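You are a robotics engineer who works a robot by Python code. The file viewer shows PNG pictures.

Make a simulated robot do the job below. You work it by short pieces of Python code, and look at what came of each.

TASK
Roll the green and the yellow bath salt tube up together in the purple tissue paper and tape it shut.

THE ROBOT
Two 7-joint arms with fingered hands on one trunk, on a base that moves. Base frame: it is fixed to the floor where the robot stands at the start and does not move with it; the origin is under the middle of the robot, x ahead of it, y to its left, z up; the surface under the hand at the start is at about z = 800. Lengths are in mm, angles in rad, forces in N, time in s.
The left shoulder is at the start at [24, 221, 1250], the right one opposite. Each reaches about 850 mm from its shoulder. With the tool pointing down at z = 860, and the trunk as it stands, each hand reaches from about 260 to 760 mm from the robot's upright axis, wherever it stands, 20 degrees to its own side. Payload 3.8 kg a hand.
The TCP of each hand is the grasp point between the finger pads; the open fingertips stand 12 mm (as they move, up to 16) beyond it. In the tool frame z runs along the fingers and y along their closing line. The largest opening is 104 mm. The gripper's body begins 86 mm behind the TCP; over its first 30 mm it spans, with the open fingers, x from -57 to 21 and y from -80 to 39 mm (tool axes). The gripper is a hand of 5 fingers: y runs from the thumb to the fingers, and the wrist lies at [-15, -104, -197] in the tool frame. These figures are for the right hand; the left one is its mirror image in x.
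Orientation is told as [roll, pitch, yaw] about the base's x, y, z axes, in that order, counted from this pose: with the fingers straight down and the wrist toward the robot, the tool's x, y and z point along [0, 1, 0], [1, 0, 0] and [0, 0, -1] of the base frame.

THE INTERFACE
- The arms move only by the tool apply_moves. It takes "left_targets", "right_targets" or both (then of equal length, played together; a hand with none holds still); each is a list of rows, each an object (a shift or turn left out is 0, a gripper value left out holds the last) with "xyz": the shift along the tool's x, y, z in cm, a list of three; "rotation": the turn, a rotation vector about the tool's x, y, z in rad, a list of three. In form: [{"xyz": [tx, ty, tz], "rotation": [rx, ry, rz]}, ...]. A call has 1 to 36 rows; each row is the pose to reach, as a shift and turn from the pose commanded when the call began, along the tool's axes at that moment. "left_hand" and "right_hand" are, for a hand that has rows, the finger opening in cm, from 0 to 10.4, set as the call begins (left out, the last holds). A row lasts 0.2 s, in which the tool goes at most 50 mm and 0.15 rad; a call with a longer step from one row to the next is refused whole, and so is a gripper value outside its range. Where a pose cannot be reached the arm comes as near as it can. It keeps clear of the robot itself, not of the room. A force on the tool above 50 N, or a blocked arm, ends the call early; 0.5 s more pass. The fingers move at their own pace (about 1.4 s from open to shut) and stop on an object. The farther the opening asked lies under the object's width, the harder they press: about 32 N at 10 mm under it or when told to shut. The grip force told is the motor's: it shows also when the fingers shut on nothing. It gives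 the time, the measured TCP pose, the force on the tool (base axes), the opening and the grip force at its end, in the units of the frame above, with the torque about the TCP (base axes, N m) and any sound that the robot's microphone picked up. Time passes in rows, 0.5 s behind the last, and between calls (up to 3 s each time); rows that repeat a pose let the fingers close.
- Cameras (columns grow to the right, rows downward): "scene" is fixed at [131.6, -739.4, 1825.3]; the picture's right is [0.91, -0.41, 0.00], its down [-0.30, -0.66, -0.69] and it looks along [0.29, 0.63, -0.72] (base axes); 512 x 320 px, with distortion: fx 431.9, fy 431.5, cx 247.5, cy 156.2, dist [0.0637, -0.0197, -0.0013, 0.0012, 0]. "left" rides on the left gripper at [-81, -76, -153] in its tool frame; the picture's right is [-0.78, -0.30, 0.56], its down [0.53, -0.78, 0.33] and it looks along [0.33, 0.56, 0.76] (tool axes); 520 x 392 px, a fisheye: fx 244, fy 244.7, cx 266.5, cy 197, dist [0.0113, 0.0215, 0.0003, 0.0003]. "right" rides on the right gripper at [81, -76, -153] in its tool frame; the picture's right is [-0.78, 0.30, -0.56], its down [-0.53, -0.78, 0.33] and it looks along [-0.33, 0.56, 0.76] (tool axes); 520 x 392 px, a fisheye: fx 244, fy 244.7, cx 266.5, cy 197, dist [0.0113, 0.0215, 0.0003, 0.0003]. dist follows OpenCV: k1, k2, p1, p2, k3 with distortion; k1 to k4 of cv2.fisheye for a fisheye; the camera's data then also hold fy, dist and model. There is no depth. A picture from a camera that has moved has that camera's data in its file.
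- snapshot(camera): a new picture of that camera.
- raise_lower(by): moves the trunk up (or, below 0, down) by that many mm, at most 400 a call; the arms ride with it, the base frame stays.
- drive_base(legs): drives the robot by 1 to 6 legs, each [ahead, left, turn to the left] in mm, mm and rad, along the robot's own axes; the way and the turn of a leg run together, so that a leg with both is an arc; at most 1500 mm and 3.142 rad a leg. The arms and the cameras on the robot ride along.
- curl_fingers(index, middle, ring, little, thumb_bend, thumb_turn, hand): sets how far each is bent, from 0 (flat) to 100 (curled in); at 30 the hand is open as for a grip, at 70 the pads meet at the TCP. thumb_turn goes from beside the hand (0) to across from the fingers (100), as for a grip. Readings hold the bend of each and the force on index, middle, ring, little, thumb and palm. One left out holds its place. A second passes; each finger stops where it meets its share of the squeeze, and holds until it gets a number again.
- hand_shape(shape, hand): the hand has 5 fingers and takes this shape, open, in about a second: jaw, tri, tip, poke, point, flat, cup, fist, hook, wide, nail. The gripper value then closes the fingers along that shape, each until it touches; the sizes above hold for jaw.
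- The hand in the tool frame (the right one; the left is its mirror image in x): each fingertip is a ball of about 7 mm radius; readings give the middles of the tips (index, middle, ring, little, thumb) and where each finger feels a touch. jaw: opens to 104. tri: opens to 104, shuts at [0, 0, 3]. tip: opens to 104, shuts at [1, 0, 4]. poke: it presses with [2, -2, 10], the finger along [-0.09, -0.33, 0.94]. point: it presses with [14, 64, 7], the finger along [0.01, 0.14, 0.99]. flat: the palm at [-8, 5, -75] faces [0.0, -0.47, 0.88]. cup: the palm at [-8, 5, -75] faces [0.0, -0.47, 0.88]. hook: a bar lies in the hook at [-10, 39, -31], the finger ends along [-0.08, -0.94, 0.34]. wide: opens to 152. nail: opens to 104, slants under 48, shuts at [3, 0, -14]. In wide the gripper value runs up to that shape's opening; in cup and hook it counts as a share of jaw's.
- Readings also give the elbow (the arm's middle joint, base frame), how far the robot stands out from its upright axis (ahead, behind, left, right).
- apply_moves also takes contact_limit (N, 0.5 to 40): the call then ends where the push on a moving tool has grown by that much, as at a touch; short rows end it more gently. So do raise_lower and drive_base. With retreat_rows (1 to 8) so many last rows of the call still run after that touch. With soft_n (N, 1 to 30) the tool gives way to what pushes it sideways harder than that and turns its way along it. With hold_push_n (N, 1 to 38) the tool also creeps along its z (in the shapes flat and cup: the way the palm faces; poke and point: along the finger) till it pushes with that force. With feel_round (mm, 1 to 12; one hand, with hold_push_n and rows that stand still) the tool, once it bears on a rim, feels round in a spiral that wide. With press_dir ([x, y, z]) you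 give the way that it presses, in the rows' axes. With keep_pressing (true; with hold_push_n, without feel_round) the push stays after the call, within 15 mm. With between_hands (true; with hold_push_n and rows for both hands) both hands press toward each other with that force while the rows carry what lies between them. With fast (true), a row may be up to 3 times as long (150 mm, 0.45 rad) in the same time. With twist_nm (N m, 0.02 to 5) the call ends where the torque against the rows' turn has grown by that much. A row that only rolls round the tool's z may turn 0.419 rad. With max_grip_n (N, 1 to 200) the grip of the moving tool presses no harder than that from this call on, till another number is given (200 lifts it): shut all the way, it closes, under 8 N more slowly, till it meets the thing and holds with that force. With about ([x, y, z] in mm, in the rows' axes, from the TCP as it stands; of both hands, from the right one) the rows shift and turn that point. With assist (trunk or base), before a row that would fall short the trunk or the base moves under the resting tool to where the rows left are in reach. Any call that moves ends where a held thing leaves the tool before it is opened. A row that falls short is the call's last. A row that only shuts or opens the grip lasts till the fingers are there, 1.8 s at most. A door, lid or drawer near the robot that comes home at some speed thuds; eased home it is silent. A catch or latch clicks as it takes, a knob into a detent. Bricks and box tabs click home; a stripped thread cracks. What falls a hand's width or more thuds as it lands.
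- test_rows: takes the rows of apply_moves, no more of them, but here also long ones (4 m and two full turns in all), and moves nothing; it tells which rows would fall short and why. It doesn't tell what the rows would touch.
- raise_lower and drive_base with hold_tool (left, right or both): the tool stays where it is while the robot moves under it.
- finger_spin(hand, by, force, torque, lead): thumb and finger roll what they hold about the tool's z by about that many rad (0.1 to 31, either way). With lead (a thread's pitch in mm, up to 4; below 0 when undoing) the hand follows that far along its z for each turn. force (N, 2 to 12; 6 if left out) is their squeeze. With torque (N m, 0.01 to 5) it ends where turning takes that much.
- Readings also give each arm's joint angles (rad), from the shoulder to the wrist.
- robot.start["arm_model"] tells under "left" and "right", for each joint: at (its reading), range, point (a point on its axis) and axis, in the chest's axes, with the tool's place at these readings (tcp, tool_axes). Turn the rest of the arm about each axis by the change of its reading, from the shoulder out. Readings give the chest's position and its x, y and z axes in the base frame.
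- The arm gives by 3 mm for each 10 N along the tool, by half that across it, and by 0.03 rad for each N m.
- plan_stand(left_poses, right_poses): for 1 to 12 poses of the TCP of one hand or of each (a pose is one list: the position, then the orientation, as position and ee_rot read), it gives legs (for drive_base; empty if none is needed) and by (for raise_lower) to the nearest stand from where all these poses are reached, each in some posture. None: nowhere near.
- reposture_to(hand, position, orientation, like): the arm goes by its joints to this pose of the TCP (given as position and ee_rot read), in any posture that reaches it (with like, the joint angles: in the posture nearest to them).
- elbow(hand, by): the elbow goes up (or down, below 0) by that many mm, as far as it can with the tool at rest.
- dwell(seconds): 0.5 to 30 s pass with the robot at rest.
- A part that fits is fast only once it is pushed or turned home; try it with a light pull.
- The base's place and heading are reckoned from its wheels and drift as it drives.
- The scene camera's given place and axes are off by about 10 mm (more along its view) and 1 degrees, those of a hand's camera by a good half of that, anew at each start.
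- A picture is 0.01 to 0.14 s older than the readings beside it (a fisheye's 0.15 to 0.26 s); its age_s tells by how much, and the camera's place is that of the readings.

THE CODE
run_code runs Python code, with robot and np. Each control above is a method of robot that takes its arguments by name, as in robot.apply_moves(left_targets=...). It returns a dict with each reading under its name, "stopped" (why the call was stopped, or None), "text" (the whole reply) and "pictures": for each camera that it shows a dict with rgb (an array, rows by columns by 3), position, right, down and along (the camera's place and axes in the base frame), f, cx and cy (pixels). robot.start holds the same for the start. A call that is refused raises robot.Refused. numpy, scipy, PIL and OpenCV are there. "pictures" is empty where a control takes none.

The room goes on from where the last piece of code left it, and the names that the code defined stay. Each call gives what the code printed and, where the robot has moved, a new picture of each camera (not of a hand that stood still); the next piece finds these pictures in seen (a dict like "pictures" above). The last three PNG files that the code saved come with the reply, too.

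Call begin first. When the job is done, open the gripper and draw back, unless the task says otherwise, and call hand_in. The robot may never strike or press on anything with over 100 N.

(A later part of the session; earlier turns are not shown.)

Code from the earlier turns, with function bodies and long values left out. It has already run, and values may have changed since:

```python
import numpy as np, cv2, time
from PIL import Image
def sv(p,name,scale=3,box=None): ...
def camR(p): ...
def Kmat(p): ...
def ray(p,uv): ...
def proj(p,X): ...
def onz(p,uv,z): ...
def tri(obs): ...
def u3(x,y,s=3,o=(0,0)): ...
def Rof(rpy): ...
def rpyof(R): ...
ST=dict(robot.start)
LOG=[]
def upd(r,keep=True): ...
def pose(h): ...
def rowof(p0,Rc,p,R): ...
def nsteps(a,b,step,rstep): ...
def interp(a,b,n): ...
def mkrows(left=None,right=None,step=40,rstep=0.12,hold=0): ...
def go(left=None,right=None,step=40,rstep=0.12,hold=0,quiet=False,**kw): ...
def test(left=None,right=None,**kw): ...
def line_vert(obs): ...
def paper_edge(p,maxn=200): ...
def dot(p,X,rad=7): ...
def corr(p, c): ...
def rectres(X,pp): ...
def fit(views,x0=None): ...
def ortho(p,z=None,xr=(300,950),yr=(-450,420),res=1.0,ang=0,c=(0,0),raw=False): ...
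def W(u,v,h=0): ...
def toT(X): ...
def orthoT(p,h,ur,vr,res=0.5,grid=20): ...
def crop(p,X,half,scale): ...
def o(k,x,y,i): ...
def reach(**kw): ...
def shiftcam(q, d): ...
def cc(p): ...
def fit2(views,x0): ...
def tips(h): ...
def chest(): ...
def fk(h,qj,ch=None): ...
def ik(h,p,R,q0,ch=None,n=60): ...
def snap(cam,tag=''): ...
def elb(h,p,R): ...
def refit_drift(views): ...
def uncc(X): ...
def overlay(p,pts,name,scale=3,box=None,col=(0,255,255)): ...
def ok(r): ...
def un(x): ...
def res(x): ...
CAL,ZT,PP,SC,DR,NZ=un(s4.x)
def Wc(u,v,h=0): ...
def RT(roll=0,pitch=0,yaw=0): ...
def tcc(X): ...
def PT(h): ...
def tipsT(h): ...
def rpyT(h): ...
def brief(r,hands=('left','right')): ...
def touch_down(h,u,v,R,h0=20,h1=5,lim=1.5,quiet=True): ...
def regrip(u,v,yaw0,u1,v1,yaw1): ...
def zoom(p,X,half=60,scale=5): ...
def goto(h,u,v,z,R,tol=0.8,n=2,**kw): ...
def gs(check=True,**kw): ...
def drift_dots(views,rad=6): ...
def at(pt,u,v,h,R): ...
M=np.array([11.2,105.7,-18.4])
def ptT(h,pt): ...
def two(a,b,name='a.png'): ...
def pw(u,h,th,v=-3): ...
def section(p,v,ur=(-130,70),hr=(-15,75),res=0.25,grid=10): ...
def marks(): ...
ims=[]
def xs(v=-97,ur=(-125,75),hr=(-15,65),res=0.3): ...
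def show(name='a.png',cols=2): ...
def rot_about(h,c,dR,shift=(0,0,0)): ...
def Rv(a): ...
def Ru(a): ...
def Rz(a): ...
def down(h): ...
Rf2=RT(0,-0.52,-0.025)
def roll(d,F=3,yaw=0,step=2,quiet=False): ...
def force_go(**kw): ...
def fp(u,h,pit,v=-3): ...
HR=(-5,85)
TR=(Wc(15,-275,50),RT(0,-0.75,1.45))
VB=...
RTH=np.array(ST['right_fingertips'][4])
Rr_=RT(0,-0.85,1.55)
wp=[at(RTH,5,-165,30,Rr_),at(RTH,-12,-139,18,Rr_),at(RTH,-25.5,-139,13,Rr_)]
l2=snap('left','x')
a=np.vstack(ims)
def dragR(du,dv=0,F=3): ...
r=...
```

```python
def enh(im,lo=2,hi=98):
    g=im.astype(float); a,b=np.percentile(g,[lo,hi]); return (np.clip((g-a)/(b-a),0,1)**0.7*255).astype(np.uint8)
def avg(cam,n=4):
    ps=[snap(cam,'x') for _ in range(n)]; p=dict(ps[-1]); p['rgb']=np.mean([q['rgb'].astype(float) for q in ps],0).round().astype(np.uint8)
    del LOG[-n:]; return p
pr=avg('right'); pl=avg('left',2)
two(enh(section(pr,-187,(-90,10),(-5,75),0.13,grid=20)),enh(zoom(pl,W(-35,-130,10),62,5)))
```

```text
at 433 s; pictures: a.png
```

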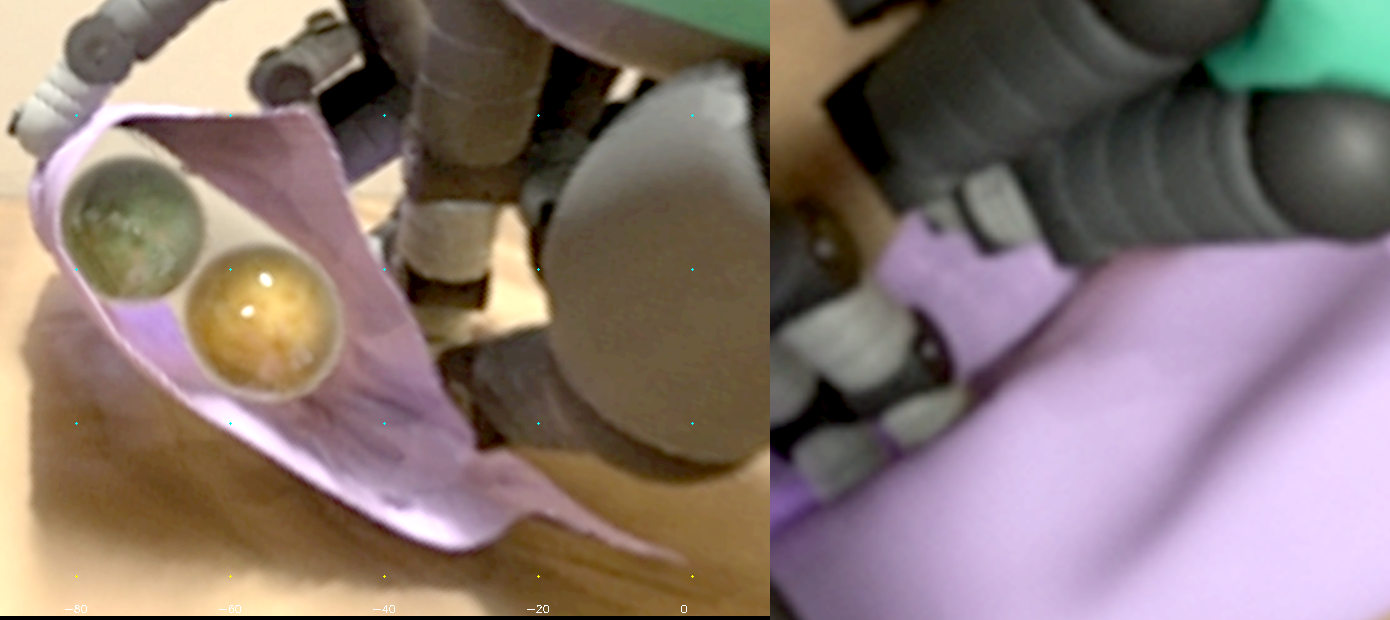

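```python
for (u,h,pt) in ((-47,22.5,0.52),(-44,18,0.26),(-41,13.5,0.0)):
    r=gs(left=[fp(u,h,pt,VB)],step=1.5,rstep=0.04,hold=1,contact_limit=4)
    if not ok(r): break
    r=dragR(7,F=2.5); xs(v=-187,hr=(-5,70),ur=(-110,40),res=0.225)
l2=snap('left','x'); ims.append(cv2.resize(zoom(l2,W(-35,-130,10),70,5)[180:513],(ims[0].shape[1],ims[0].shape[0])))
show(); print(tipsT('left')[[0,1,4]])
```

```text
L [-46.4 -92.8  23.7] [ 0.004  0.519 -0.022] F [-0.2, -0.2, -1.4] w 41.0 g 6.3 ff [0.8, 0.3, 0.0, 0.0, 0.7, 0.1] el [-333.   57.  193.]
Rthumb [   1.6 -138.7    6.5] [0.4, -1.0, 2.5] L F [0.1, -0.4, -0.7] None
L [-42.8 -92.   18.6] [-0.001  0.251 -0.03 ] F [0.5, 0.1, -1.2] w 41.0 g 5.4 ff [0.7, 0.3, 0.0, 0.0, 0.8, 0.0] el [-380.   82.  184.]
Rthumb [   5.9 -139.4    6.8] [-0.2, -0.6, 2.3] L F [-0.2, 1.0, -2.4] None
L [-38.7 -93.8  16.2] [ 0.001  0.001 -0.026] F [0.7, -0.1, -1.5] w 41.1 g 5.8 ff [0.7, 0.3, 0.0, 0.0, 0.7, 0.1] el [-420.   98.  181.]
Rthumb [   7.5 -140.1    6.7] [-0.4, -1.3, 1.1] L F [-0.1, -0.1, -1.7] None
[[ -22.3 -102.5   12.3]
 [ -20.3  -85.1   10.9]
 [ -83.   -92.5   13.4]]
at 444 s; pictures: scene, right, left, a.png
```

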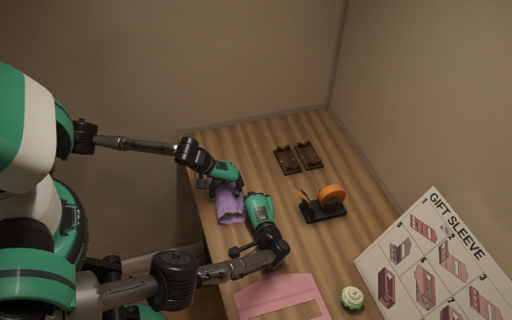

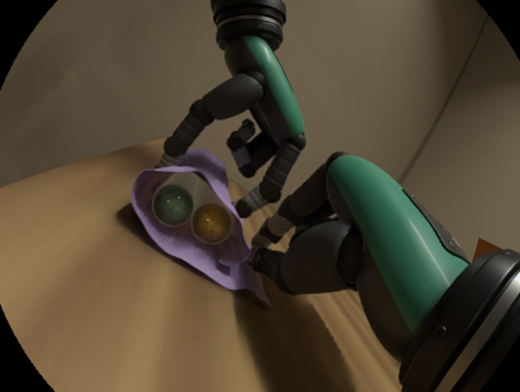

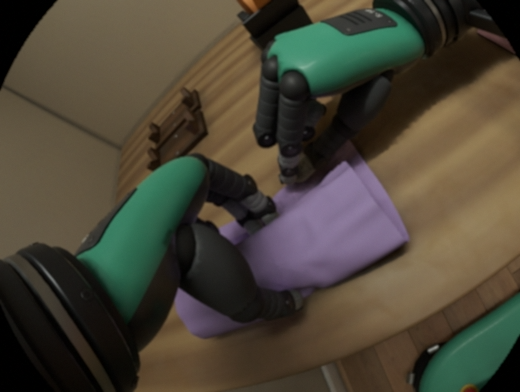

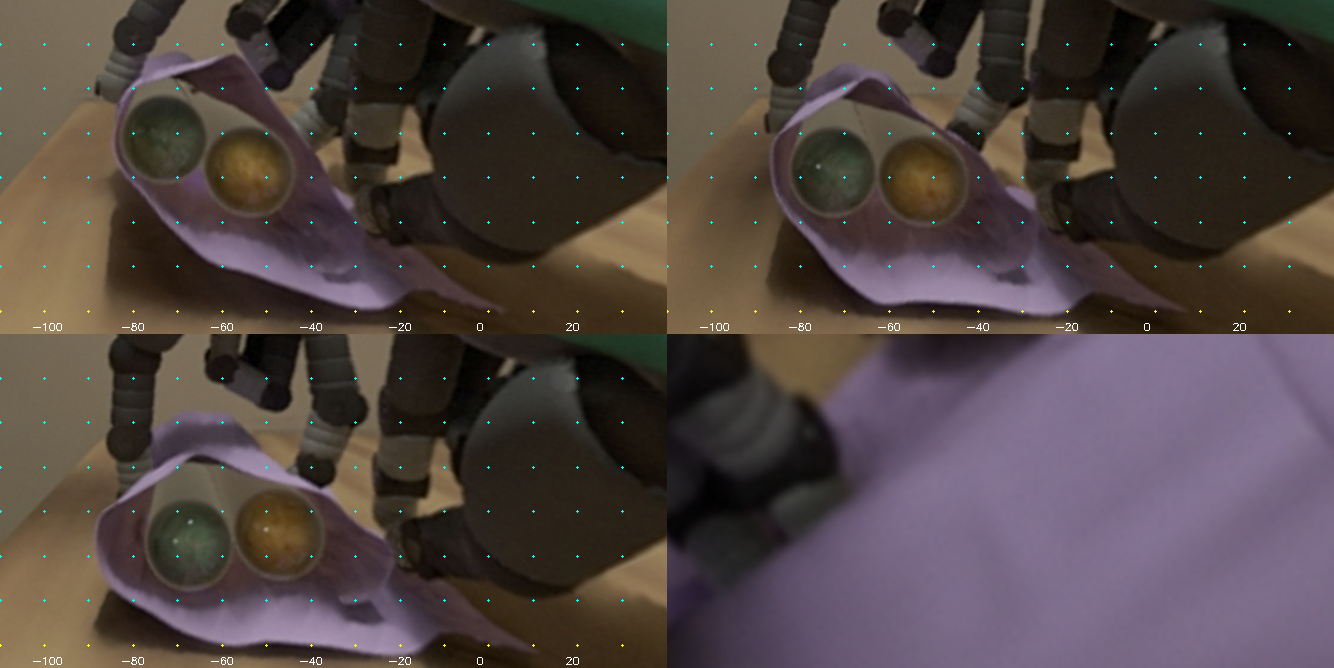

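```python
print([ (k,v) for k,v in r.items() if 'reach' in k or 'short' in k])
r=go(right=pose('right'),hold=5,hold_push_n=3,press_dir=down('right'))
def xe(v=-187,ur=(-115,15),hr=(-5,60),res=0.19):
    p=avg('right',2); ims.append(enh(section(p,v,ur,hr,res,grid=10))); return p
xe()
for (u,h) in ((-47,15),(-53,15),(-59,15)):
    r=gs(left=[fp(u,h,0.0,VB)],step=1.2,hold=1,contact_limit=2.5); xe()
    if not ok(r): break
show()
```

```text
[('right hand out of reach, approached as far as the arm can', 'row 2 (row 2: the arm is stretched; short by 1.0 mm and 0.0 rad)')]
R [   7.3 -136.3   13.7] [ 0.001 -0.849  1.552] F [0.06, -0.28, 1.62] w 0.1 g 3.0 ff [0.1, 0.0, 0.0, 0.0, 0.0, 0.1] el [-242. -454.  244.]
   right hand out of reach, approached as far as the arm can : row 4 (row 4: the arm is stretched; short by 0.0 mm and 0.0 rad)
L [-46.6 -92.4  17.7] [ 0.001 -0.001 -0.026] F [0.8, -0.3, -0.8] w 41.1 g 6.1 ff [0.6, 0.2, 0.0, 0.0, 0.8, 0.1] el [-427.  104.  185.]
L [-51.3 -94.   15.6] [ 0.001  0.001 -0.024] F [0.2, 0.1, -1.2] w 41.1 g 6.8 ff [0.6, 0.2, 0.0, 0.0, 0.7, 0.0] el [-430.  106.  181.]
L [-58.8 -92.5  16.8] [ 0.001  0.001 -0.024] F [-0.1, 0.4, -1.4] w 41.0 g 6.1 ff [0.6, 0.2, 0.0, 0.1, 0.6, 0.0] el [-435.  109.  185.]
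at 450 s; pictures: scene, left, a.png
```

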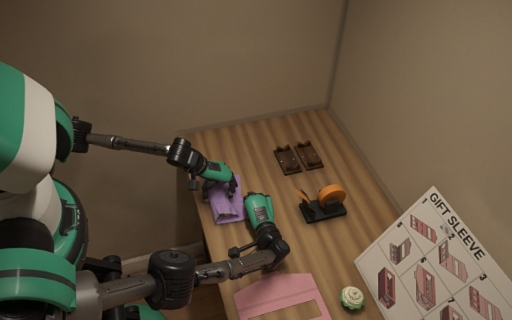

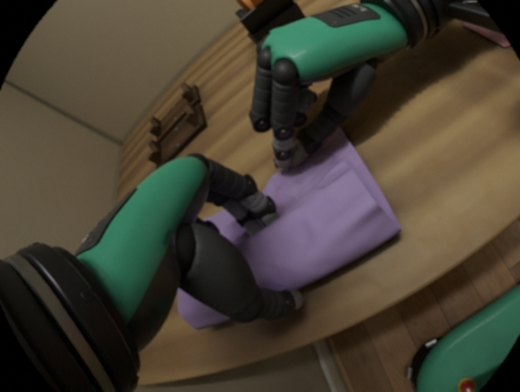

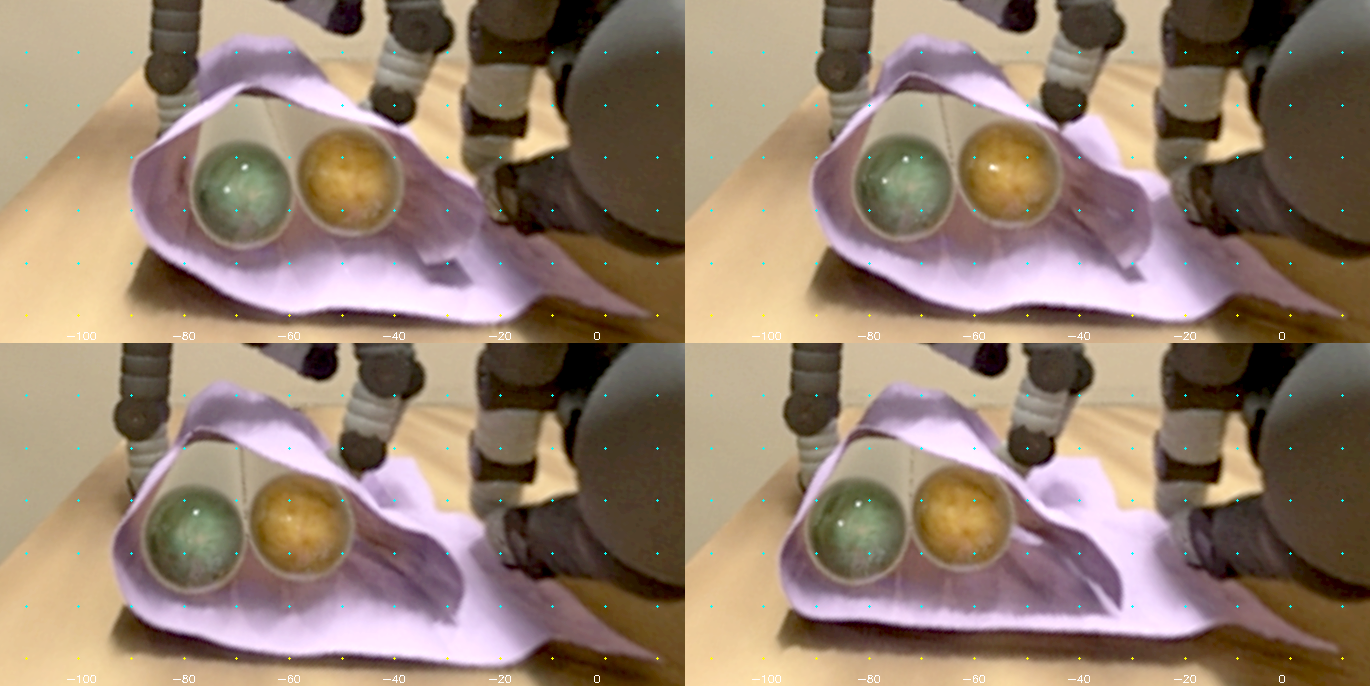

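```python
p0,Rc=pose('left')
r=go(left=(p0+Wc(1.5,0)-Wc(0,0)+[0,0,-3.5],Rc),step=1,hold=1)
p0,Rc=pose('right'); r=go(right=[(p0+[0,0,12]+Wc(-2,-6)-Wc(0,0),Rc),(Wc(5,-265,42),RT(0,-0.9,1.4))],step=8,hold=1)
r=go(left=pose('left'),hold=3,left_hand=5.6); print(tipsT('left')[[0,1,4]])
r=go(left=pose('left'),hold=2,left_hand=8.0,quiet=True)
p0,Rc=pose('left')
r=force_go(left=[(p0+[0,0,50],Rc)],step=8,hold=1)
r=gs(left=(Wc(50,-60,85),RT(0,0.45,0)),step=20,hold=2,left_hand=3)
xe(ur=(-115,25),res=0.21); l2=snap('left','top')
a=np.vstack(ims); ims.clear(); two(a,enh(orthoT(l2,10,(-120,40),(-205,25),0.35),1,99.5))
```

```text
L [-56.9 -93.2  14.5] [ 0.001  0.001 -0.024] F [0.1, 1.3, -1.0] w 41.1 g 6.4 ff [0.6, 0.2, 0.0, 0.0, 0.7, 0.0] el [-434.  104.  184.]
R [   5.2 -266.9   39.9] [-0.006 -0.897  1.404] F [0.4, 0.6, 0.0] w 0.1 g 2.9 ff [0.0, 0.1, 0.1, 0.1, 0.1, 0.1] el [-224. -634.  289.]
L [-56.6 -93.2  14.3] [ 0.001  0.001 -0.026] F [0.14, -0.1, -0.37] w 55.8 g 0.0 ff [0.0, 0.0, 0.0, 0.1, 0.0, 0.0] el [-434.  104.  184.]
[[ -21.6 -103.     9.8]
 [ -21.2  -85.5   11.1]
 [ -91.8  -92.6   11.4]]
L [-57.2 -92.1  62.9] [ 0.001  0.001 -0.026] F [1.0, -0.1, 0.0] w 77.9 g 0.0 ff [0.0, 0.0, 0.0, 0.0, 0.0, 0.1] el [-425.  110.  193.]
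L [ 49.6 -59.8  87.5] [-0.006  0.448 -0.004] F [0.31, 0.02, -0.31] w 30.9 g 0.1 ff [0.1, 0.0, 0.1, 0.0, 0.0, 0.0] el [-268.   35.  238.]
at 462 s; pictures: scene, right, left, a.png
```

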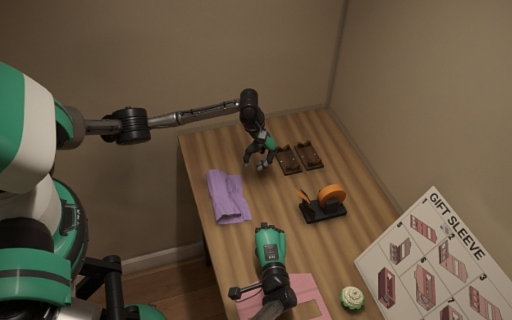

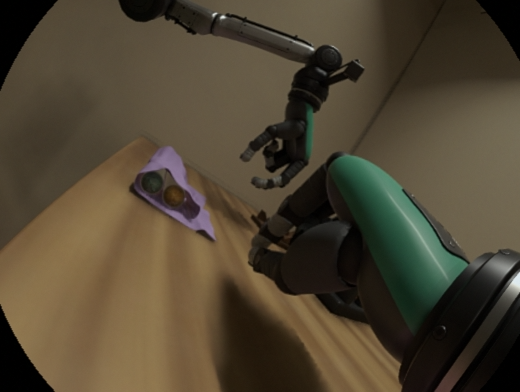

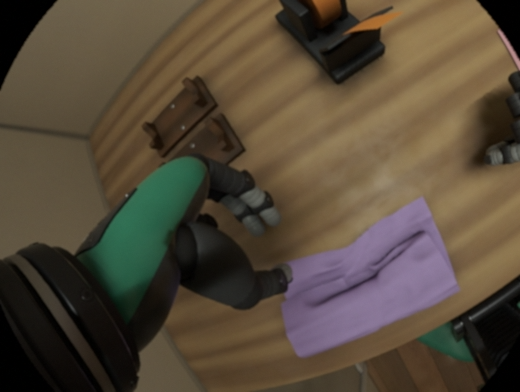

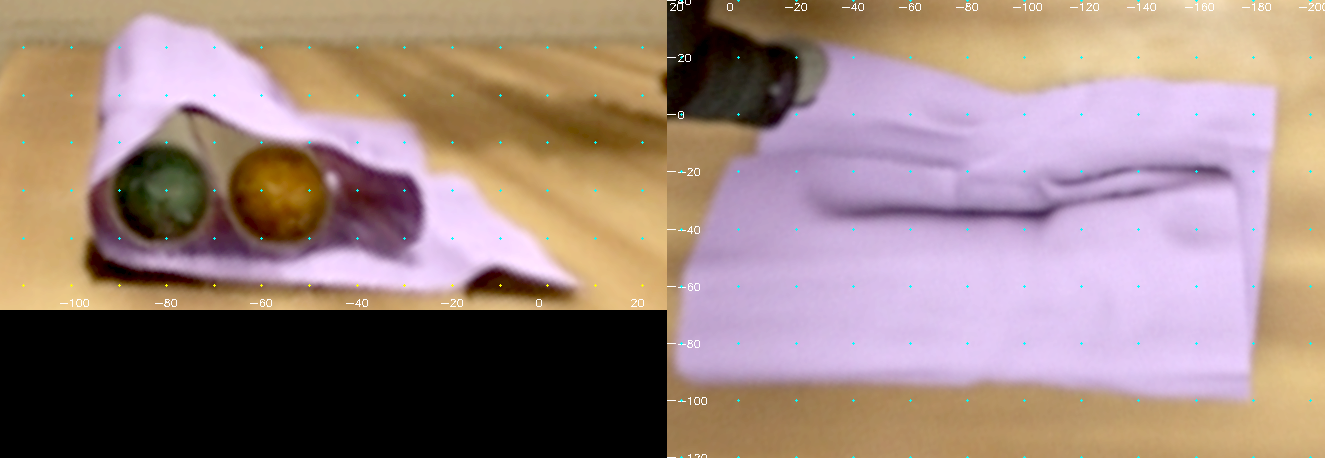

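```python
r=gs(left=(Wc(-20,-70,150),RT(0,0,0)),right=(Wc(-20,-290,140),RT(0,-0.6,1.3)),hold=1)
r=upd(robot.raise_lower(by=-70)); brief(r); print(ST['chest position'],ST['right_joint angles'])
def RG(lean=0.2,yaw=np.pi/2-0.025): return Rv(lean)@RT(0,0,yaw)
for u,h in ((-55,90),(-55,22),(-30,11)):
    tg=(Wc(u,VB,h),RG()); print(elb('right',*tg),reach(right=tg))
    q0=np.array(ST['right_joint angles']); q0[4]+=np.pi; q0[5]*=-1; q0[6]+=np.pi; q0[5]=-1
    a=ik('right',*tg,q0); print('   flipped',a[0].round(2),round(a[1],4),tcc(a[2]).round(0))
for m in (0,-65): print(elb('left',*at(M,m,VB,31,Rf2)),reach(left=at(M,m,VB,31,Rf2)))
```

```text
L [-21.1 -70.2 147. ] [0.003 0.004 0.003] F [-0.8, 0.1, -0.1] w 30.9 g 0.0 ff [0.0, 0.0, 0.0, 0.0, 0.1, 0.1] el [-374.  111.  209.]
R [ -20.1 -290.   139.1] [ 0.001 -0.603  1.295] F [-0.3, -1.0, 0.3] w 0.1 g 2.8 ff [0.0, 0.0, 0.1, 0.0, 0.1, 0.1] el [-240. -703.  412.]
L [-19.7 -71.   80.6] [0.001 0.005 0.003] F [0.4, 0.4, -0.2] w 30.9 g 0.0 ff [0.0, 0.0, 0.0, 0.1, 0.1, 0.1] el [-368.  105.  123.]
R [ -20.2 -289.1   71.7] [-0.004 -0.604  1.298] F [-0.5, 0.2, -1.1] w 0.1 g 3.4 ff [0.1, 0.0, 0.0, 0.0, 0.0, 0.0] el [-231. -723.  324.]
[-62.7, -108.9, 1131.2] [1.806, 0.794, -2.086, 1.829, -2.723, -0.271, -2.166]
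(array([ 2.23, -0.39, -2.57,  1.06, -2.74, -0.8 , -1.17]), np.float64(0.0001), array([-215., -410.,  426.])) ok
   flipped [ 1.68 -0.07 -1.62  1.06  2.02 -1.   -0.5 ] 0.0 [-169. -482.  305.]
(array([ 2.04, -0.39, -2.57,  0.98, -2.84, -0.72, -1.19]), np.float64(0.0001), array([-200., -410.,  378.])) ok
   flipped [ 1.57 -0.1  -1.68  0.98  2.   -0.93 -0.59] 0.0 [-175. -473.  271.]
(array([ 1.91, -0.4 , -2.57,  0.77, -2.86, -0.82, -1.17]), np.float64(0.0852), array([-198., -406.,  345.])) right hand would fall short: row 1 (row 1: joint 3, 5 at its end (1 is at the shoulder); short by 11.0 mm and 0.035 rad; another posture of the arm reaches the last pose; with assist the robot looks for a place from which the rows are in reach)
   flipped [ 1.53 -0.18 -1.66  0.77  2.04 -0.99 -0.72] 0.0 [-182. -449.  263.]
(array([-0.38,  0.6 , -0.19,  2.31, -0.41, -0.64,  0.89]), np.float64(0.0001), array([-565.,   65.,   99.])) ok
(array([-0.68,  0.53, -0.1 ,  2.44, -0.59, -0.53,  0.96]), np.float64(0.0), array([-634.,   49.,  133.])) ok
at 465 s; pictures: scene, right, left
```

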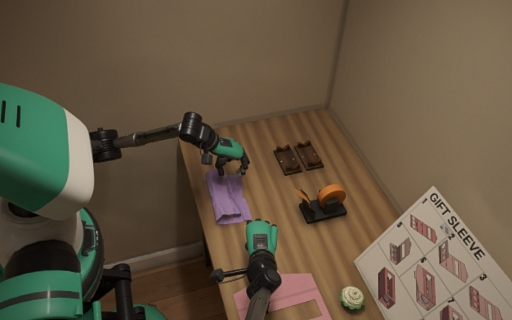

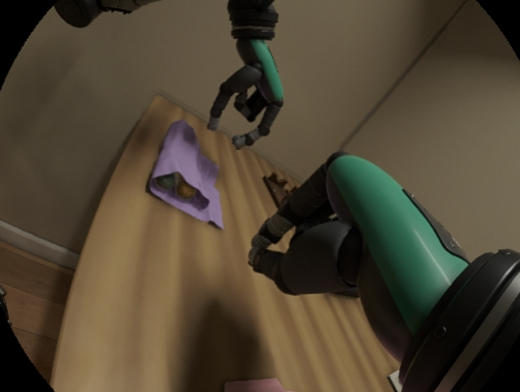

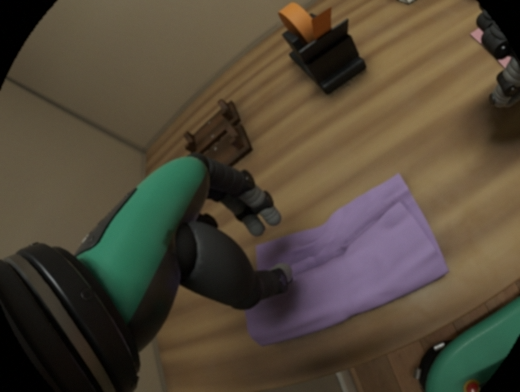

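```python
r=gs(left=(Wc(-10,-110,120),RT(0,0,-0.18)),right=(Wc(-50,-400,170),RT(0,-0.6,1.1)),hold=1)
r=upd(robot.drive_base(legs=[[0,0,0.18]])); STAND=6; DR[6]=DR[5].copy(); r=upd(robot.dwell(seconds=1)); brief(r)
print(ST['right_joint angles'])
qj=np.array(ST['right_joint angles']); like=qj.copy(); like[4]+=np.pi; like[5]*=-1; like[6]+=np.pi
try:
    r=upd(robot.reposture_to(hand='right',position=list(ST['right_position']),orientation=list(ST['right_ee_rot']),like=[float(a) for a in like])); brief(r,['right']); print(ST['right_joint angles'])
except robot.Refused as e: print('refused',e)
r=gs(left=(Wc(20,-10,110),RT(0,0,0.1)),hold=3)
l2=snap('left','s6'); DR[6]=drift_dots([l2],6); DR[6]=drift_dots([l2],3)
for u,h in ((-55,90),(-55,22),(-30,11)):
    tg=(Wc(u,VB,h),RG()); print(elb('right',*tg),reach(right=tg))
for m in (0,-65): print(elb('left',*at(M,m,VB,31,Rf2)),reach(left=at(M,m,VB,31,Rf2)))
two(enh(orthoT(l2,10,(-120,40),(-205,25),0.35),1,99.5),overlay(l2,marks(),None,1.5,(190,0,520,392)))
```

```text
L [  -9.5 -109.3  117.5] [ 0.004 -0.006 -0.183] F [-0.2, 0.3, 0.8] w 30.9 g 0.1 ff [0.1, 0.0, 0.0, 0.0, 0.0, 0.0] el [-330.   90.  133.]
R [ -46.  -398.9  170. ] [ 0.004 -0.604  1.098] F [-0.2, 0.1, -0.7] w 0.1 g 3.2 ff [0.0, 0.0, 0.0, 0.0, 0.0, 0.1] el [-343. -795.  393.]
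L [-53.  -24.9 117. ] [ 0.004 -0.005 -0.004] F [-0.07, -0.06, -0.35] w 30.9 g 0.1 ff [0.0, 0.0, 0.1, 0.0, 0.0, 0.1] el [-403.  120.  132.]
R [ -37.8 -314.2  169.8] [ 0.004 -0.603  1.273] F [0.3, 0.17, 0.08] w 0.1 g 3.1 ff [0.1, 0.0, 0.1, 0.0, 0.0, 0.0] el [-259. -759.  393.]
[2.513, 1.162, -2.58, 2.18, -2.827, -0.234, -1.883]
R [ -38.5 -313.4  170.1] [ 0.008 -0.601  1.271] F [-0.2, -1.3, -0.4] w 0.1 g 3.0 ff [0.0, 0.0, 0.1, 0.0, 0.1, 0.0] el [-261. -756.  395.]
[2.505, 1.162, -2.571, 2.176, 0.3, 0.234, 1.276]
L [ 19.7 -10.1 110.8] [0.003 0.001 0.097] F [0.4, 0.25, 0.03] w 30.9 g 0.0 ff [0.0, 0.0, 0.0, 0.0, 0.1, 0.0] el [-350.   94.  139.]
drift [0.788 2.668 0.04 ] res [-0.2 -0.2  0.4  0.2 -0.1  0.1 -0.1 -0.1  0. ]
drift [0.778 2.662 0.048] res [-0.2 -0.2  0.4  0.2 -0.1  0.1 -0.  -0.   0. ]
(array([ 2.3 , -0.14, -2.57,  1.31,  0.36,  0.66,  1.98]), np.float64(0.0001), array([-180., -419.,  454.])) ok
(array([ 2.13, -0.15, -2.57,  1.25,  0.3 ,  0.58,  1.93]), np.float64(0.0001), array([-161., -415.,  407.])) ok
(array([ 2.04, -0.15, -2.57,  1.1 ,  0.23,  0.65,  1.95]), np.float64(0.0001), array([-155., -413.,  382.])) ok
(array([-0.09,  0.62, -0.45,  2.21, -0.32, -0.68,  0.81]), np.float64(0.0), array([-566.,   62.,   78.])) ok
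(array([-0.37,  0.66, -0.35,  2.37, -0.48, -0.62,  0.9 ]), np.float64(0.0), array([-629.,   63.,  105.])) ok
at 475 s; pictures: scene, right, left, a.png
```

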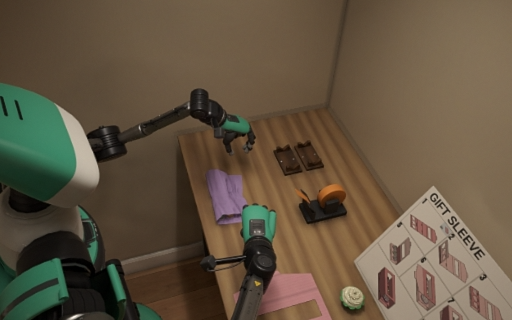

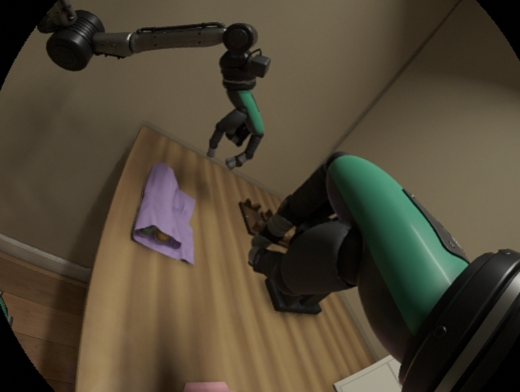

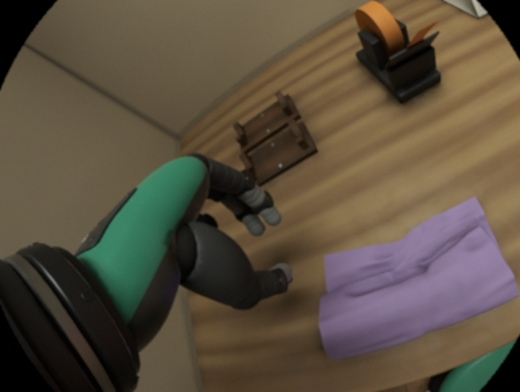

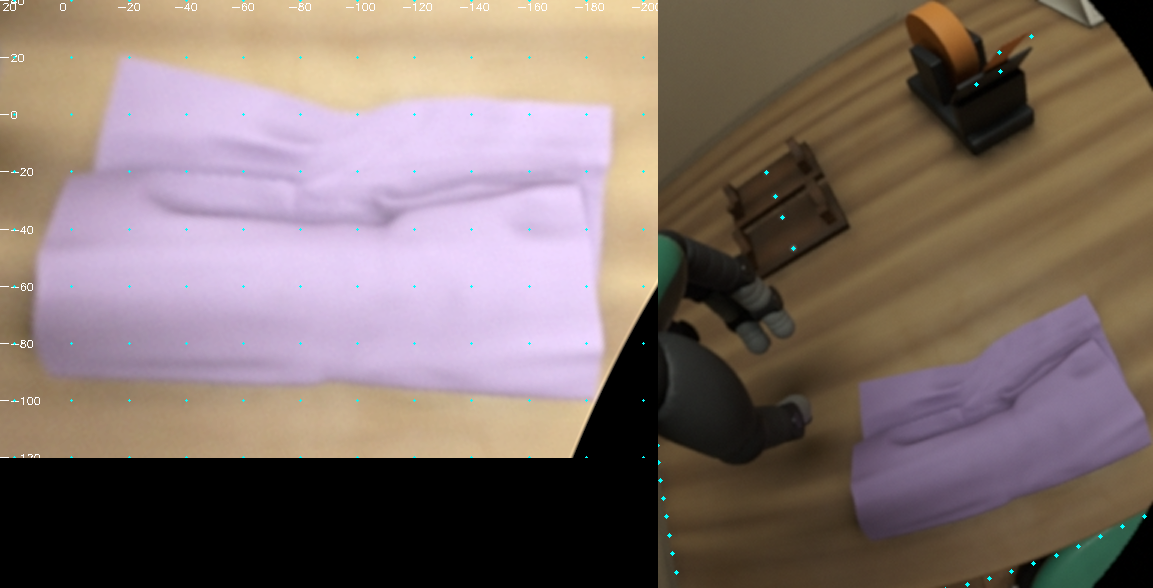

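```python
r=upd(robot.elbow(hand='right',by=-90)); brief(r,['right']); print(ST['right_joint angles'])
TR=(Wc(25,-265,42),RT(0,-0.9,1.4))
r=gs(right=TR,step=20,hold=1); print(ST['right_joint angles'])
r=gs(left=(Wc(-4,-97,60),RT(0,0.25,0)),step=20,hold=1)
r=upd(robot.hand_shape(shape='poke',hand='left')); r=upd(robot.dwell(seconds=1)); print(ST['left_fingertips'])
PK=np.array(ST['left_fingertips'][0]); Rk=RT(0,0.1,0)
r=gs(left=at(PK,-3,-97,18,Rk),step=10,hold=1); print(tipsT('left'))
r=go(left=at(PK,-3,-97,2,Rk),step=1.5,contact_limit=1.8)
r=go(left=pose('left'),hold=5,hold_push_n=3,press_dir=down('left')); xe(ur=(-110,55),res=0.25)
p0,Rc=pose('left')
r=go(left=(p0+Wc(27,0)-Wc(0,0),Rc),step=1.5,hold=1,hold_push_n=3,press_dir=down('left')); xe(ur=(-110,55),res=0.25)
show()
```

```text
R [ -39.7 -314.9  170.3] [ 0.004 -0.603  1.272] F [-0.3, -0.2, -0.4] w 0.1 g 3.3 ff [0.0, 0.1, 0.1, 0.1, 0.1, 0.0] el [-275. -777.  307.]
[1.614, 1.335, -1.58, 2.182, -0.892, 0.332, 2.316]
R [  26.7 -265.6   40.7] [ 0.    -0.904  1.405] F [-0.1, -0.1, -0.1] w 0.1 g 3.3 ff [0.1, 0.1, 0.1, 0.0, 0.0, 0.0] el [-236. -694.  164.]
[0.874, 0.85, -1.077, 1.541, -0.274, 0.635, 1.236]
L [ -4.9 -95.3  59.4] [-0.001  0.247  0.003] F [0.1, 0.3, 0.1] w 30.9 g 0.0 ff [0.0, 0.0, 0.0, 0.0, 0.0, 0.0] el [-322.   53.  131.]
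[[-2.3, -0.1, 3.1], [8.7, -4.3, -47.3], [24.9, -7.1, -54.7], [36.7, -8.8, -62.1], [-6.9, -3.4, -41.2]]
L [ -2.8 -96.9  21.2] [ 0.     0.1   -0.003] F [0.9, 0.1, -0.4] w 0.0 g 0.1 ff [0.0, 0.1, 0.0, 0.0, 0.0, 0.0] el [-360.   62.  109.]
[[  -3.2  -99.2   18.2]
 [  -2.3  -88.2   68.7]
 [  -4.3  -72.    76.4]
 [  -5.2  -60.2   83.9]
 [  -2.  -103.8   62.6]]
STOPPED: stopped in row 11 (left hand): the force on the tool changed by as much as was asked; the commanded pose now lies on the row's line, as far along as t
L [ -0.3 -93.8  10.3] [ 0.     0.102 -0.003] F [0.0, 0.8, 0.3] w 0.0 g 0.1 ff [0.0, 0.0, 0.0, 0.0, 0.1, 0.0] el [-359.   60.  106.]
L [ -1.2 -93.3   9.4] [ 0.001  0.098 -0.003] F [0.05, 0.06, 2.63] w 0.0 g 0.1 ff [0.0, 0.1, 0.0, 0.0, 0.1, 0.1] el [-362.   61.  106.]
L [ 24.6 -94.8   9.3] [-0.002  0.099 -0.003] F [-1.0, -0.9, 4.0] w 0.0 g 0.0 ff [0.1, 0.0, 0.1, 0.1, 0.0, 0.0] el [-341.   50.  111.]
at 493 s; pictures: scene, right, left, a.png
```

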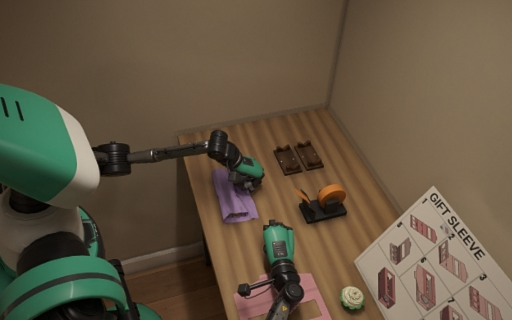

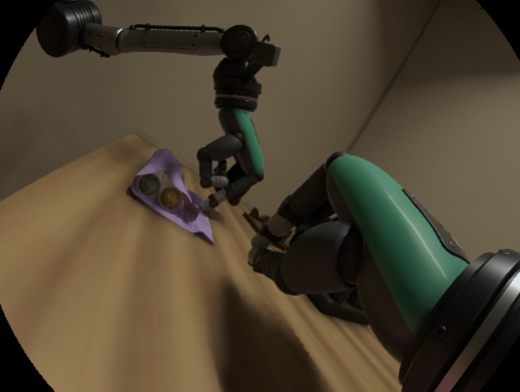

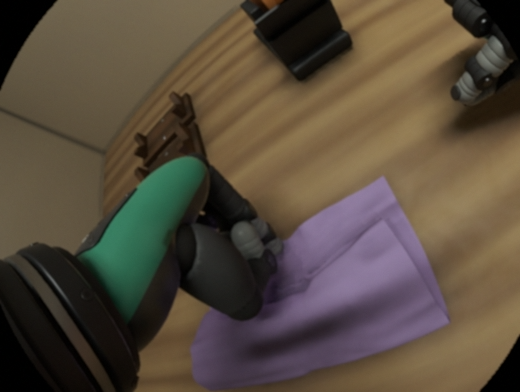

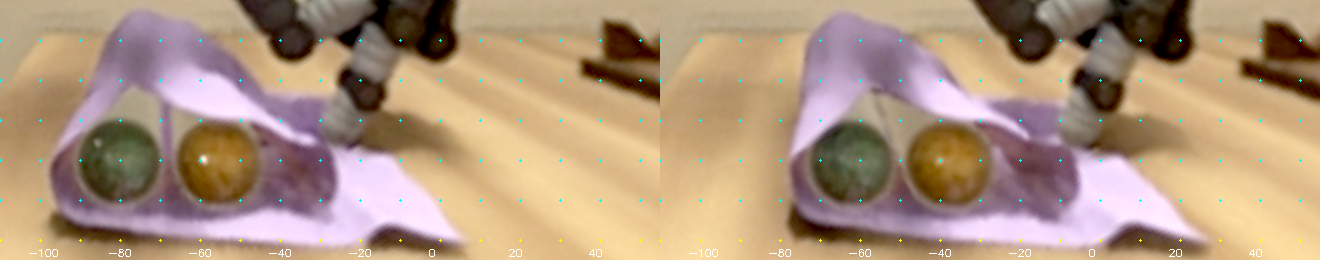

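```python
p0,Rc=pose('left')
r=force_go(left=(p0+[0,0,45],Rc),step=10)
r=gs(left=(Wc(-50,VB-10,60),RT(0,-0.3,-0.03)),step=20,hold=1)
def flat_left():
    upd(robot.hand_shape(shape='flat',hand='left')); upd(robot.dwell(seconds=1.5)); upd(robot.curl_fingers(hand='left',little=0))
flat_left()
Rf2=RT(0,-0.53,-0.035)
r=gs(left=at(M,6,VB,52,Rf2),step=15,hold=1)
r=go(left=[at(M,8,VB,46,Rf2),at(M,20,VB,35,Rf2)],step=1.5,hold=1,contact_limit=3); xe(v=-162,ur=(-110,55),res=0.25)
r=go(left=at(M,24,VB,27,Rf2),step=1.2,contact_limit=2); 
r=go(left=pose('left'),hold=5,hold_push_n=3,press_dir=down('left')); print(ptT('left',M)); xe(v=-162,ur=(-110,55),res=0.25)
show()
```

```text
L [ 26.5 -94.   51.4] [ 0.     0.099 -0.003] F [-0.5, -0.9, 0.2] w 0.0 g 0.0 ff [0.0, 0.0, 0.0, 0.0, 0.0, 0.1] el [-330.   53.  121.]
L [ -51.1 -103.9   61.5] [-0.005 -0.298 -0.027] F [0.3, -0.3, 0.8] w 0.0 g 0.2 ff [0.0, 0.0, 0.0, 0.0, 0.0, 0.0] el [-453.   99.   94.]
L [ -76.8 -100.3  -16.1] [ 0.005 -0.532 -0.038] F [-0.1, 1.0, 0.0] w 40.6 g 0.0 ff [0.0, 0.0, 0.0, 0.0, 0.1, 0.0] el [-551.   87.   83.]
L [ -62.  -101.5  -35.4] [-0.004 -0.527 -0.032] F [0.9, 1.1, 2.0] w 40.5 g 0.1 ff [0.1, 0.0, 0.1, 0.0, 0.0, 0.0] el [-542.   80.   77.]
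STOPPED: stopped in row 3 (left hand): the force on the tool changed by as much as was asked; the commanded pose now lies on the row's line, as far along as th
L [ -61.6 -102.7  -34.4] [-0.008 -0.526 -0.03 ] F [-0.3, -0.6, 1.1] w 40.2 g 0.1 ff [0.0, 0.0, 0.0, 0.1, 0.1, 0.0] el [-541.   73.   79.]
L [ -62.2 -102.6  -35.9] [-0.008 -0.526 -0.03 ] F [-0.45, 0.36, 2.63] w 40.2 g 0.1 ff [0.0, 0.0, 0.0, 0.0, 0.1, 0.0] el [-539.   75.   78.]
[ 20.3 -93.7  33.1]
at 507 s; pictures: scene, left, a.png
```

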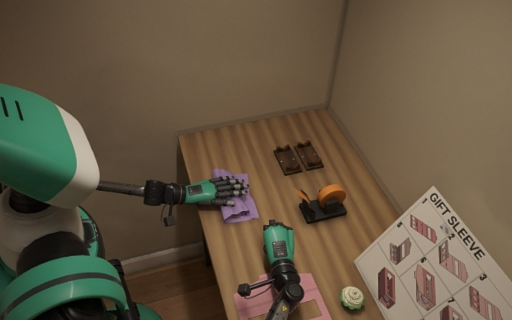

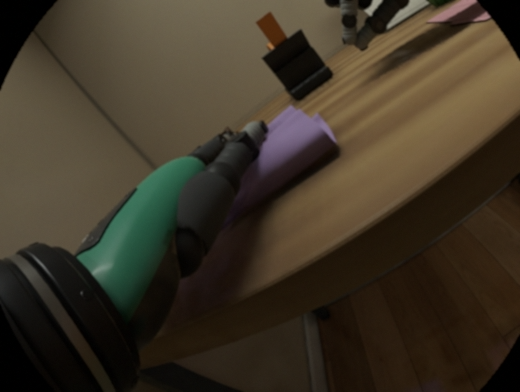

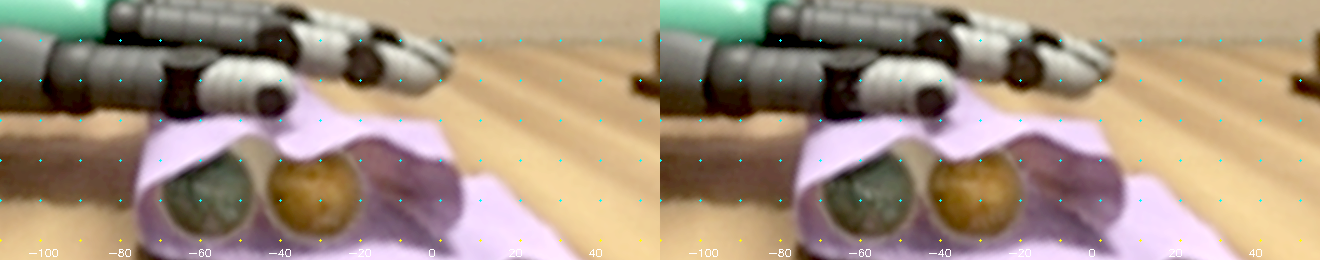

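```python
def roll(d,F=3,step=2,quiet=False,yaw=-0.035):
    tgt=ptT('left',M)[0]+d
    for i in range(3):
        p0,Rc=pose('left'); dd=tgt-ptT('left',M)[0]
        r=go(left=(p0+Wc(dd,yaw*dd)-Wc(0,0),Rc),step=step,hold=1,hold_push_n=F,press_dir=down('left'),quiet=True)
        if not(r['stopped'] and 'held thing' in r['stopped']) or abs(tgt-ptT('left',M)[0])<2: break
    if not quiet: print('M',ptT('left',M),rpyT('left'),ST['left_contact_force'],(r['stopped'] or '')[:70],[v for k,v in r.items() if 'reach' in k])
    return r
for k in range(4):
    r=roll(-15); xe(v=-162,ur=(-125,40),hr=(-12,50),res=0.25)
show()
```

```text
M [  4.6 -91.8  30.3] [-0.007 -0.529 -0.032] [-0.2, -0.3, 2.6]  []
M [-10.2 -92.9  30.7] [-0.007 -0.529 -0.032] [0.6, 0.0, 2.4]  []
M [-25.4 -90.7  30.9] [-0.007 -0.529 -0.033] [-0.8, -0.8, 2.6]  []
M [-40.6 -92.2  28.3] [-0.003 -0.528 -0.034] [0.4, -0.2, 2.1]  []
at 516 s; pictures: scene, left, a.png
```

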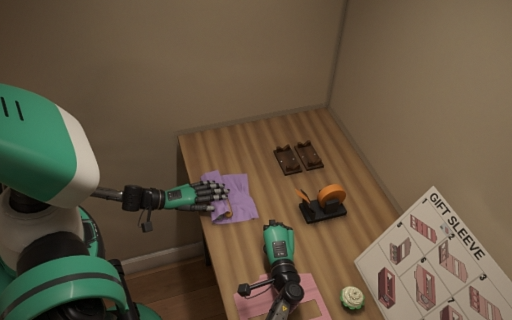

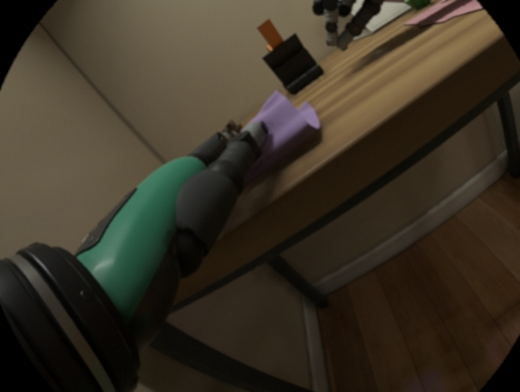

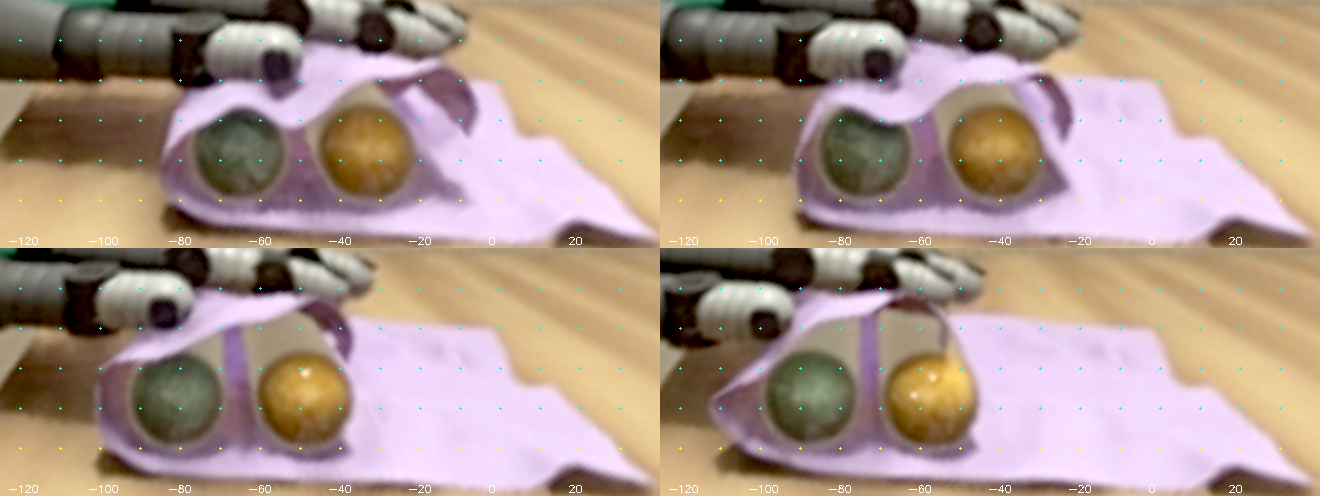

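```python
r=gs(right=[(Wc(20,-230,110),RT(0,-0.5,1.45)),(Wc(10,VB,110),RG())],step=25,hold=1)
r=upd(robot.hand_shape(shape='jaw',hand='right')); r=upd(robot.dwell(seconds=1))
r=upd(robot.curl_fingers(hand='right',middle=18,ring=15,little=15)); r=upd(robot.dwell(seconds=0.6))
print(ST['right_bend'],ST['right_fingertips']); print(tipsT('right'))
r=gs(right=(Wc(10,VB,70),RG()),step=15,hold=2)
pr=avg('right',2); Image.fromarray(enh(orthoT(pr,24,(-130,50),(-205,25),0.3),1,99.5)).save('a.png'); print(ptT('left',M),ST['left_contact_force'])
```

```text
R [ 10.9 -94.3 109.6] [0.199 0.005 1.54 ] F [-0.5, 0.2, -0.5] w 0.1 g 2.8 ff [0.1, 0.0, 0.1, 0.0, 0.0, 0.1] el [-134. -459.  347.]
[31.0, 24.0, 19.0, 30.0, 25.0, 97.0] [[6.0, 59.1, 2.9], [-10.7, 70.6, 0.0], [-29.9, 73.6, -5.0], [-45.8, 57.1, -19.0], [-0.8, -60.0, 1.1]]
[[   5.4  -33.4  106.9]
 [  22.7  -22.4  106.3]
 [  42.6  -20.   107.4]
 [  60.5  -37.   118.1]
 [   8.8 -152.7  107.7]]
R [  9.5 -92.6  71.9] [0.199 0.002 1.547] F [0.5, -0.13, -0.16] w 103.4 g 0.0 ff [0.0, 0.0, 0.0, 0.0, 0.0, 0.0] el [-134. -455.  325.]
[-40.7 -92.2  28.8] [-0.3, 0.2, 1.2]
at 525 s; pictures: scene, right, a.png
```

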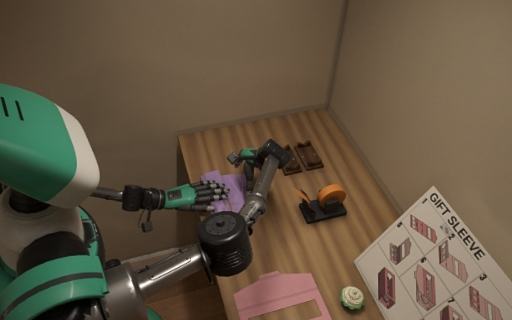

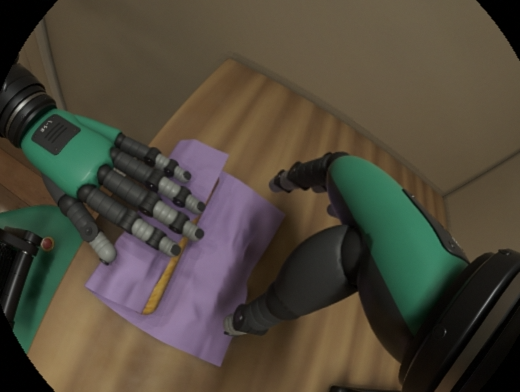

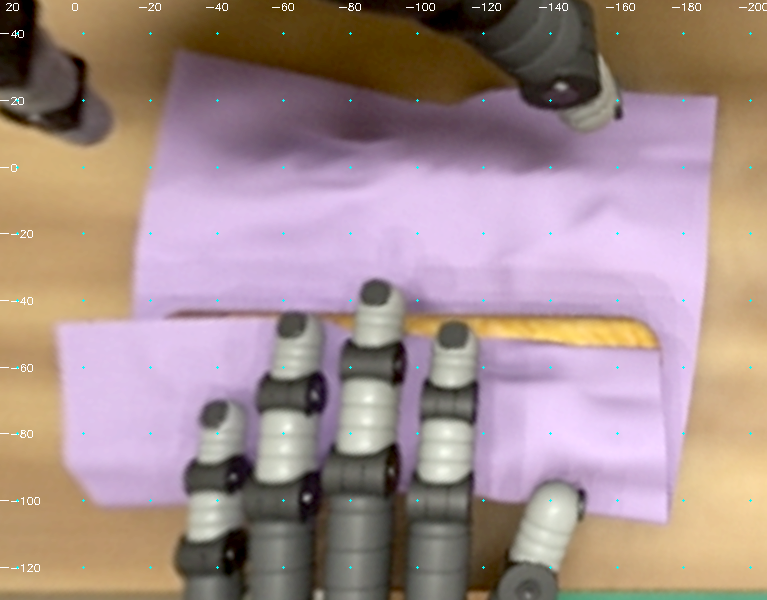

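```python
G=np.array([2.6,-0.5,2.0]); YG=1.45; VG=VB+2
r=go(left=rot_about('left',(-95,VB,24.5),Rz(-0.06)),rstep=0.012,hold=2,hold_push_n=1.8,press_dir=down('left'))
def gp(u,h,lean=0.2): return at(G,u,VG,h,Rv(lean)@RT(0,0,YG))
r=gs(right=[gp(-22,30),gp(-24,11.5)],step=8,hold=1,contact_limit=3); print(tipsT('right'))
def tv(h=24,ur=(-125,10)):
    p=avg('right',2); ims.append(enh(orthoT(p,h,ur,(-200,20),0.33),1,99.5)); return p
tv()
if ok(r):
    for u in (-42,-48,-53):
        r=go(right=gp(u,11.5),step=1.2,hold=1,contact_limit=4); print(ptT('right',G),ST['left_contact_force']); tv()
        if not ok(r): break
show()
```

```text
L [-121.9  -98.   -40.4] [ 0.    -0.534 -0.09 ] F [0.34, -0.1, 1.37] w 39.9 g 0.0 ff [0.0, 0.0, 0.0, 0.0, 0.1, 0.1] el [-598.   91.  109.]
R [-19.5 -91.4  11.3] [0.195 0.026 1.456] F [-0.4, 1.0, 0.6] w 103.4 g 0.1 ff [0.0, 0.0, 0.0, 0.1, 0.1, 0.0] el [-133. -465.  315.]
[[ -19.1  -32.     8.1]
 [   0.   -14.5    8.2]
 [  20.8  -14.5   12.3]
 [  36.6  -36.5   21.7]
 [ -25.7 -151.1   11.7]]
STOPPED: stopped in row 6 (right hand): the held thing left the tool; the commanded pose is now the measured one
R [-25.6 -91.7  11.2] [0.195 0.026 1.456] F [0.3, -0.1, -0.7] w 103.3 g 0.1 ff [0.1, 0.1, 0.1, 0.0, 0.0, 0.0] el [-129. -468.  321.]
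[-28.5 -91.9   9.8] [0.3, 0.0, 1.1]
at 531 s; pictures: scene, right, left, a.png
```

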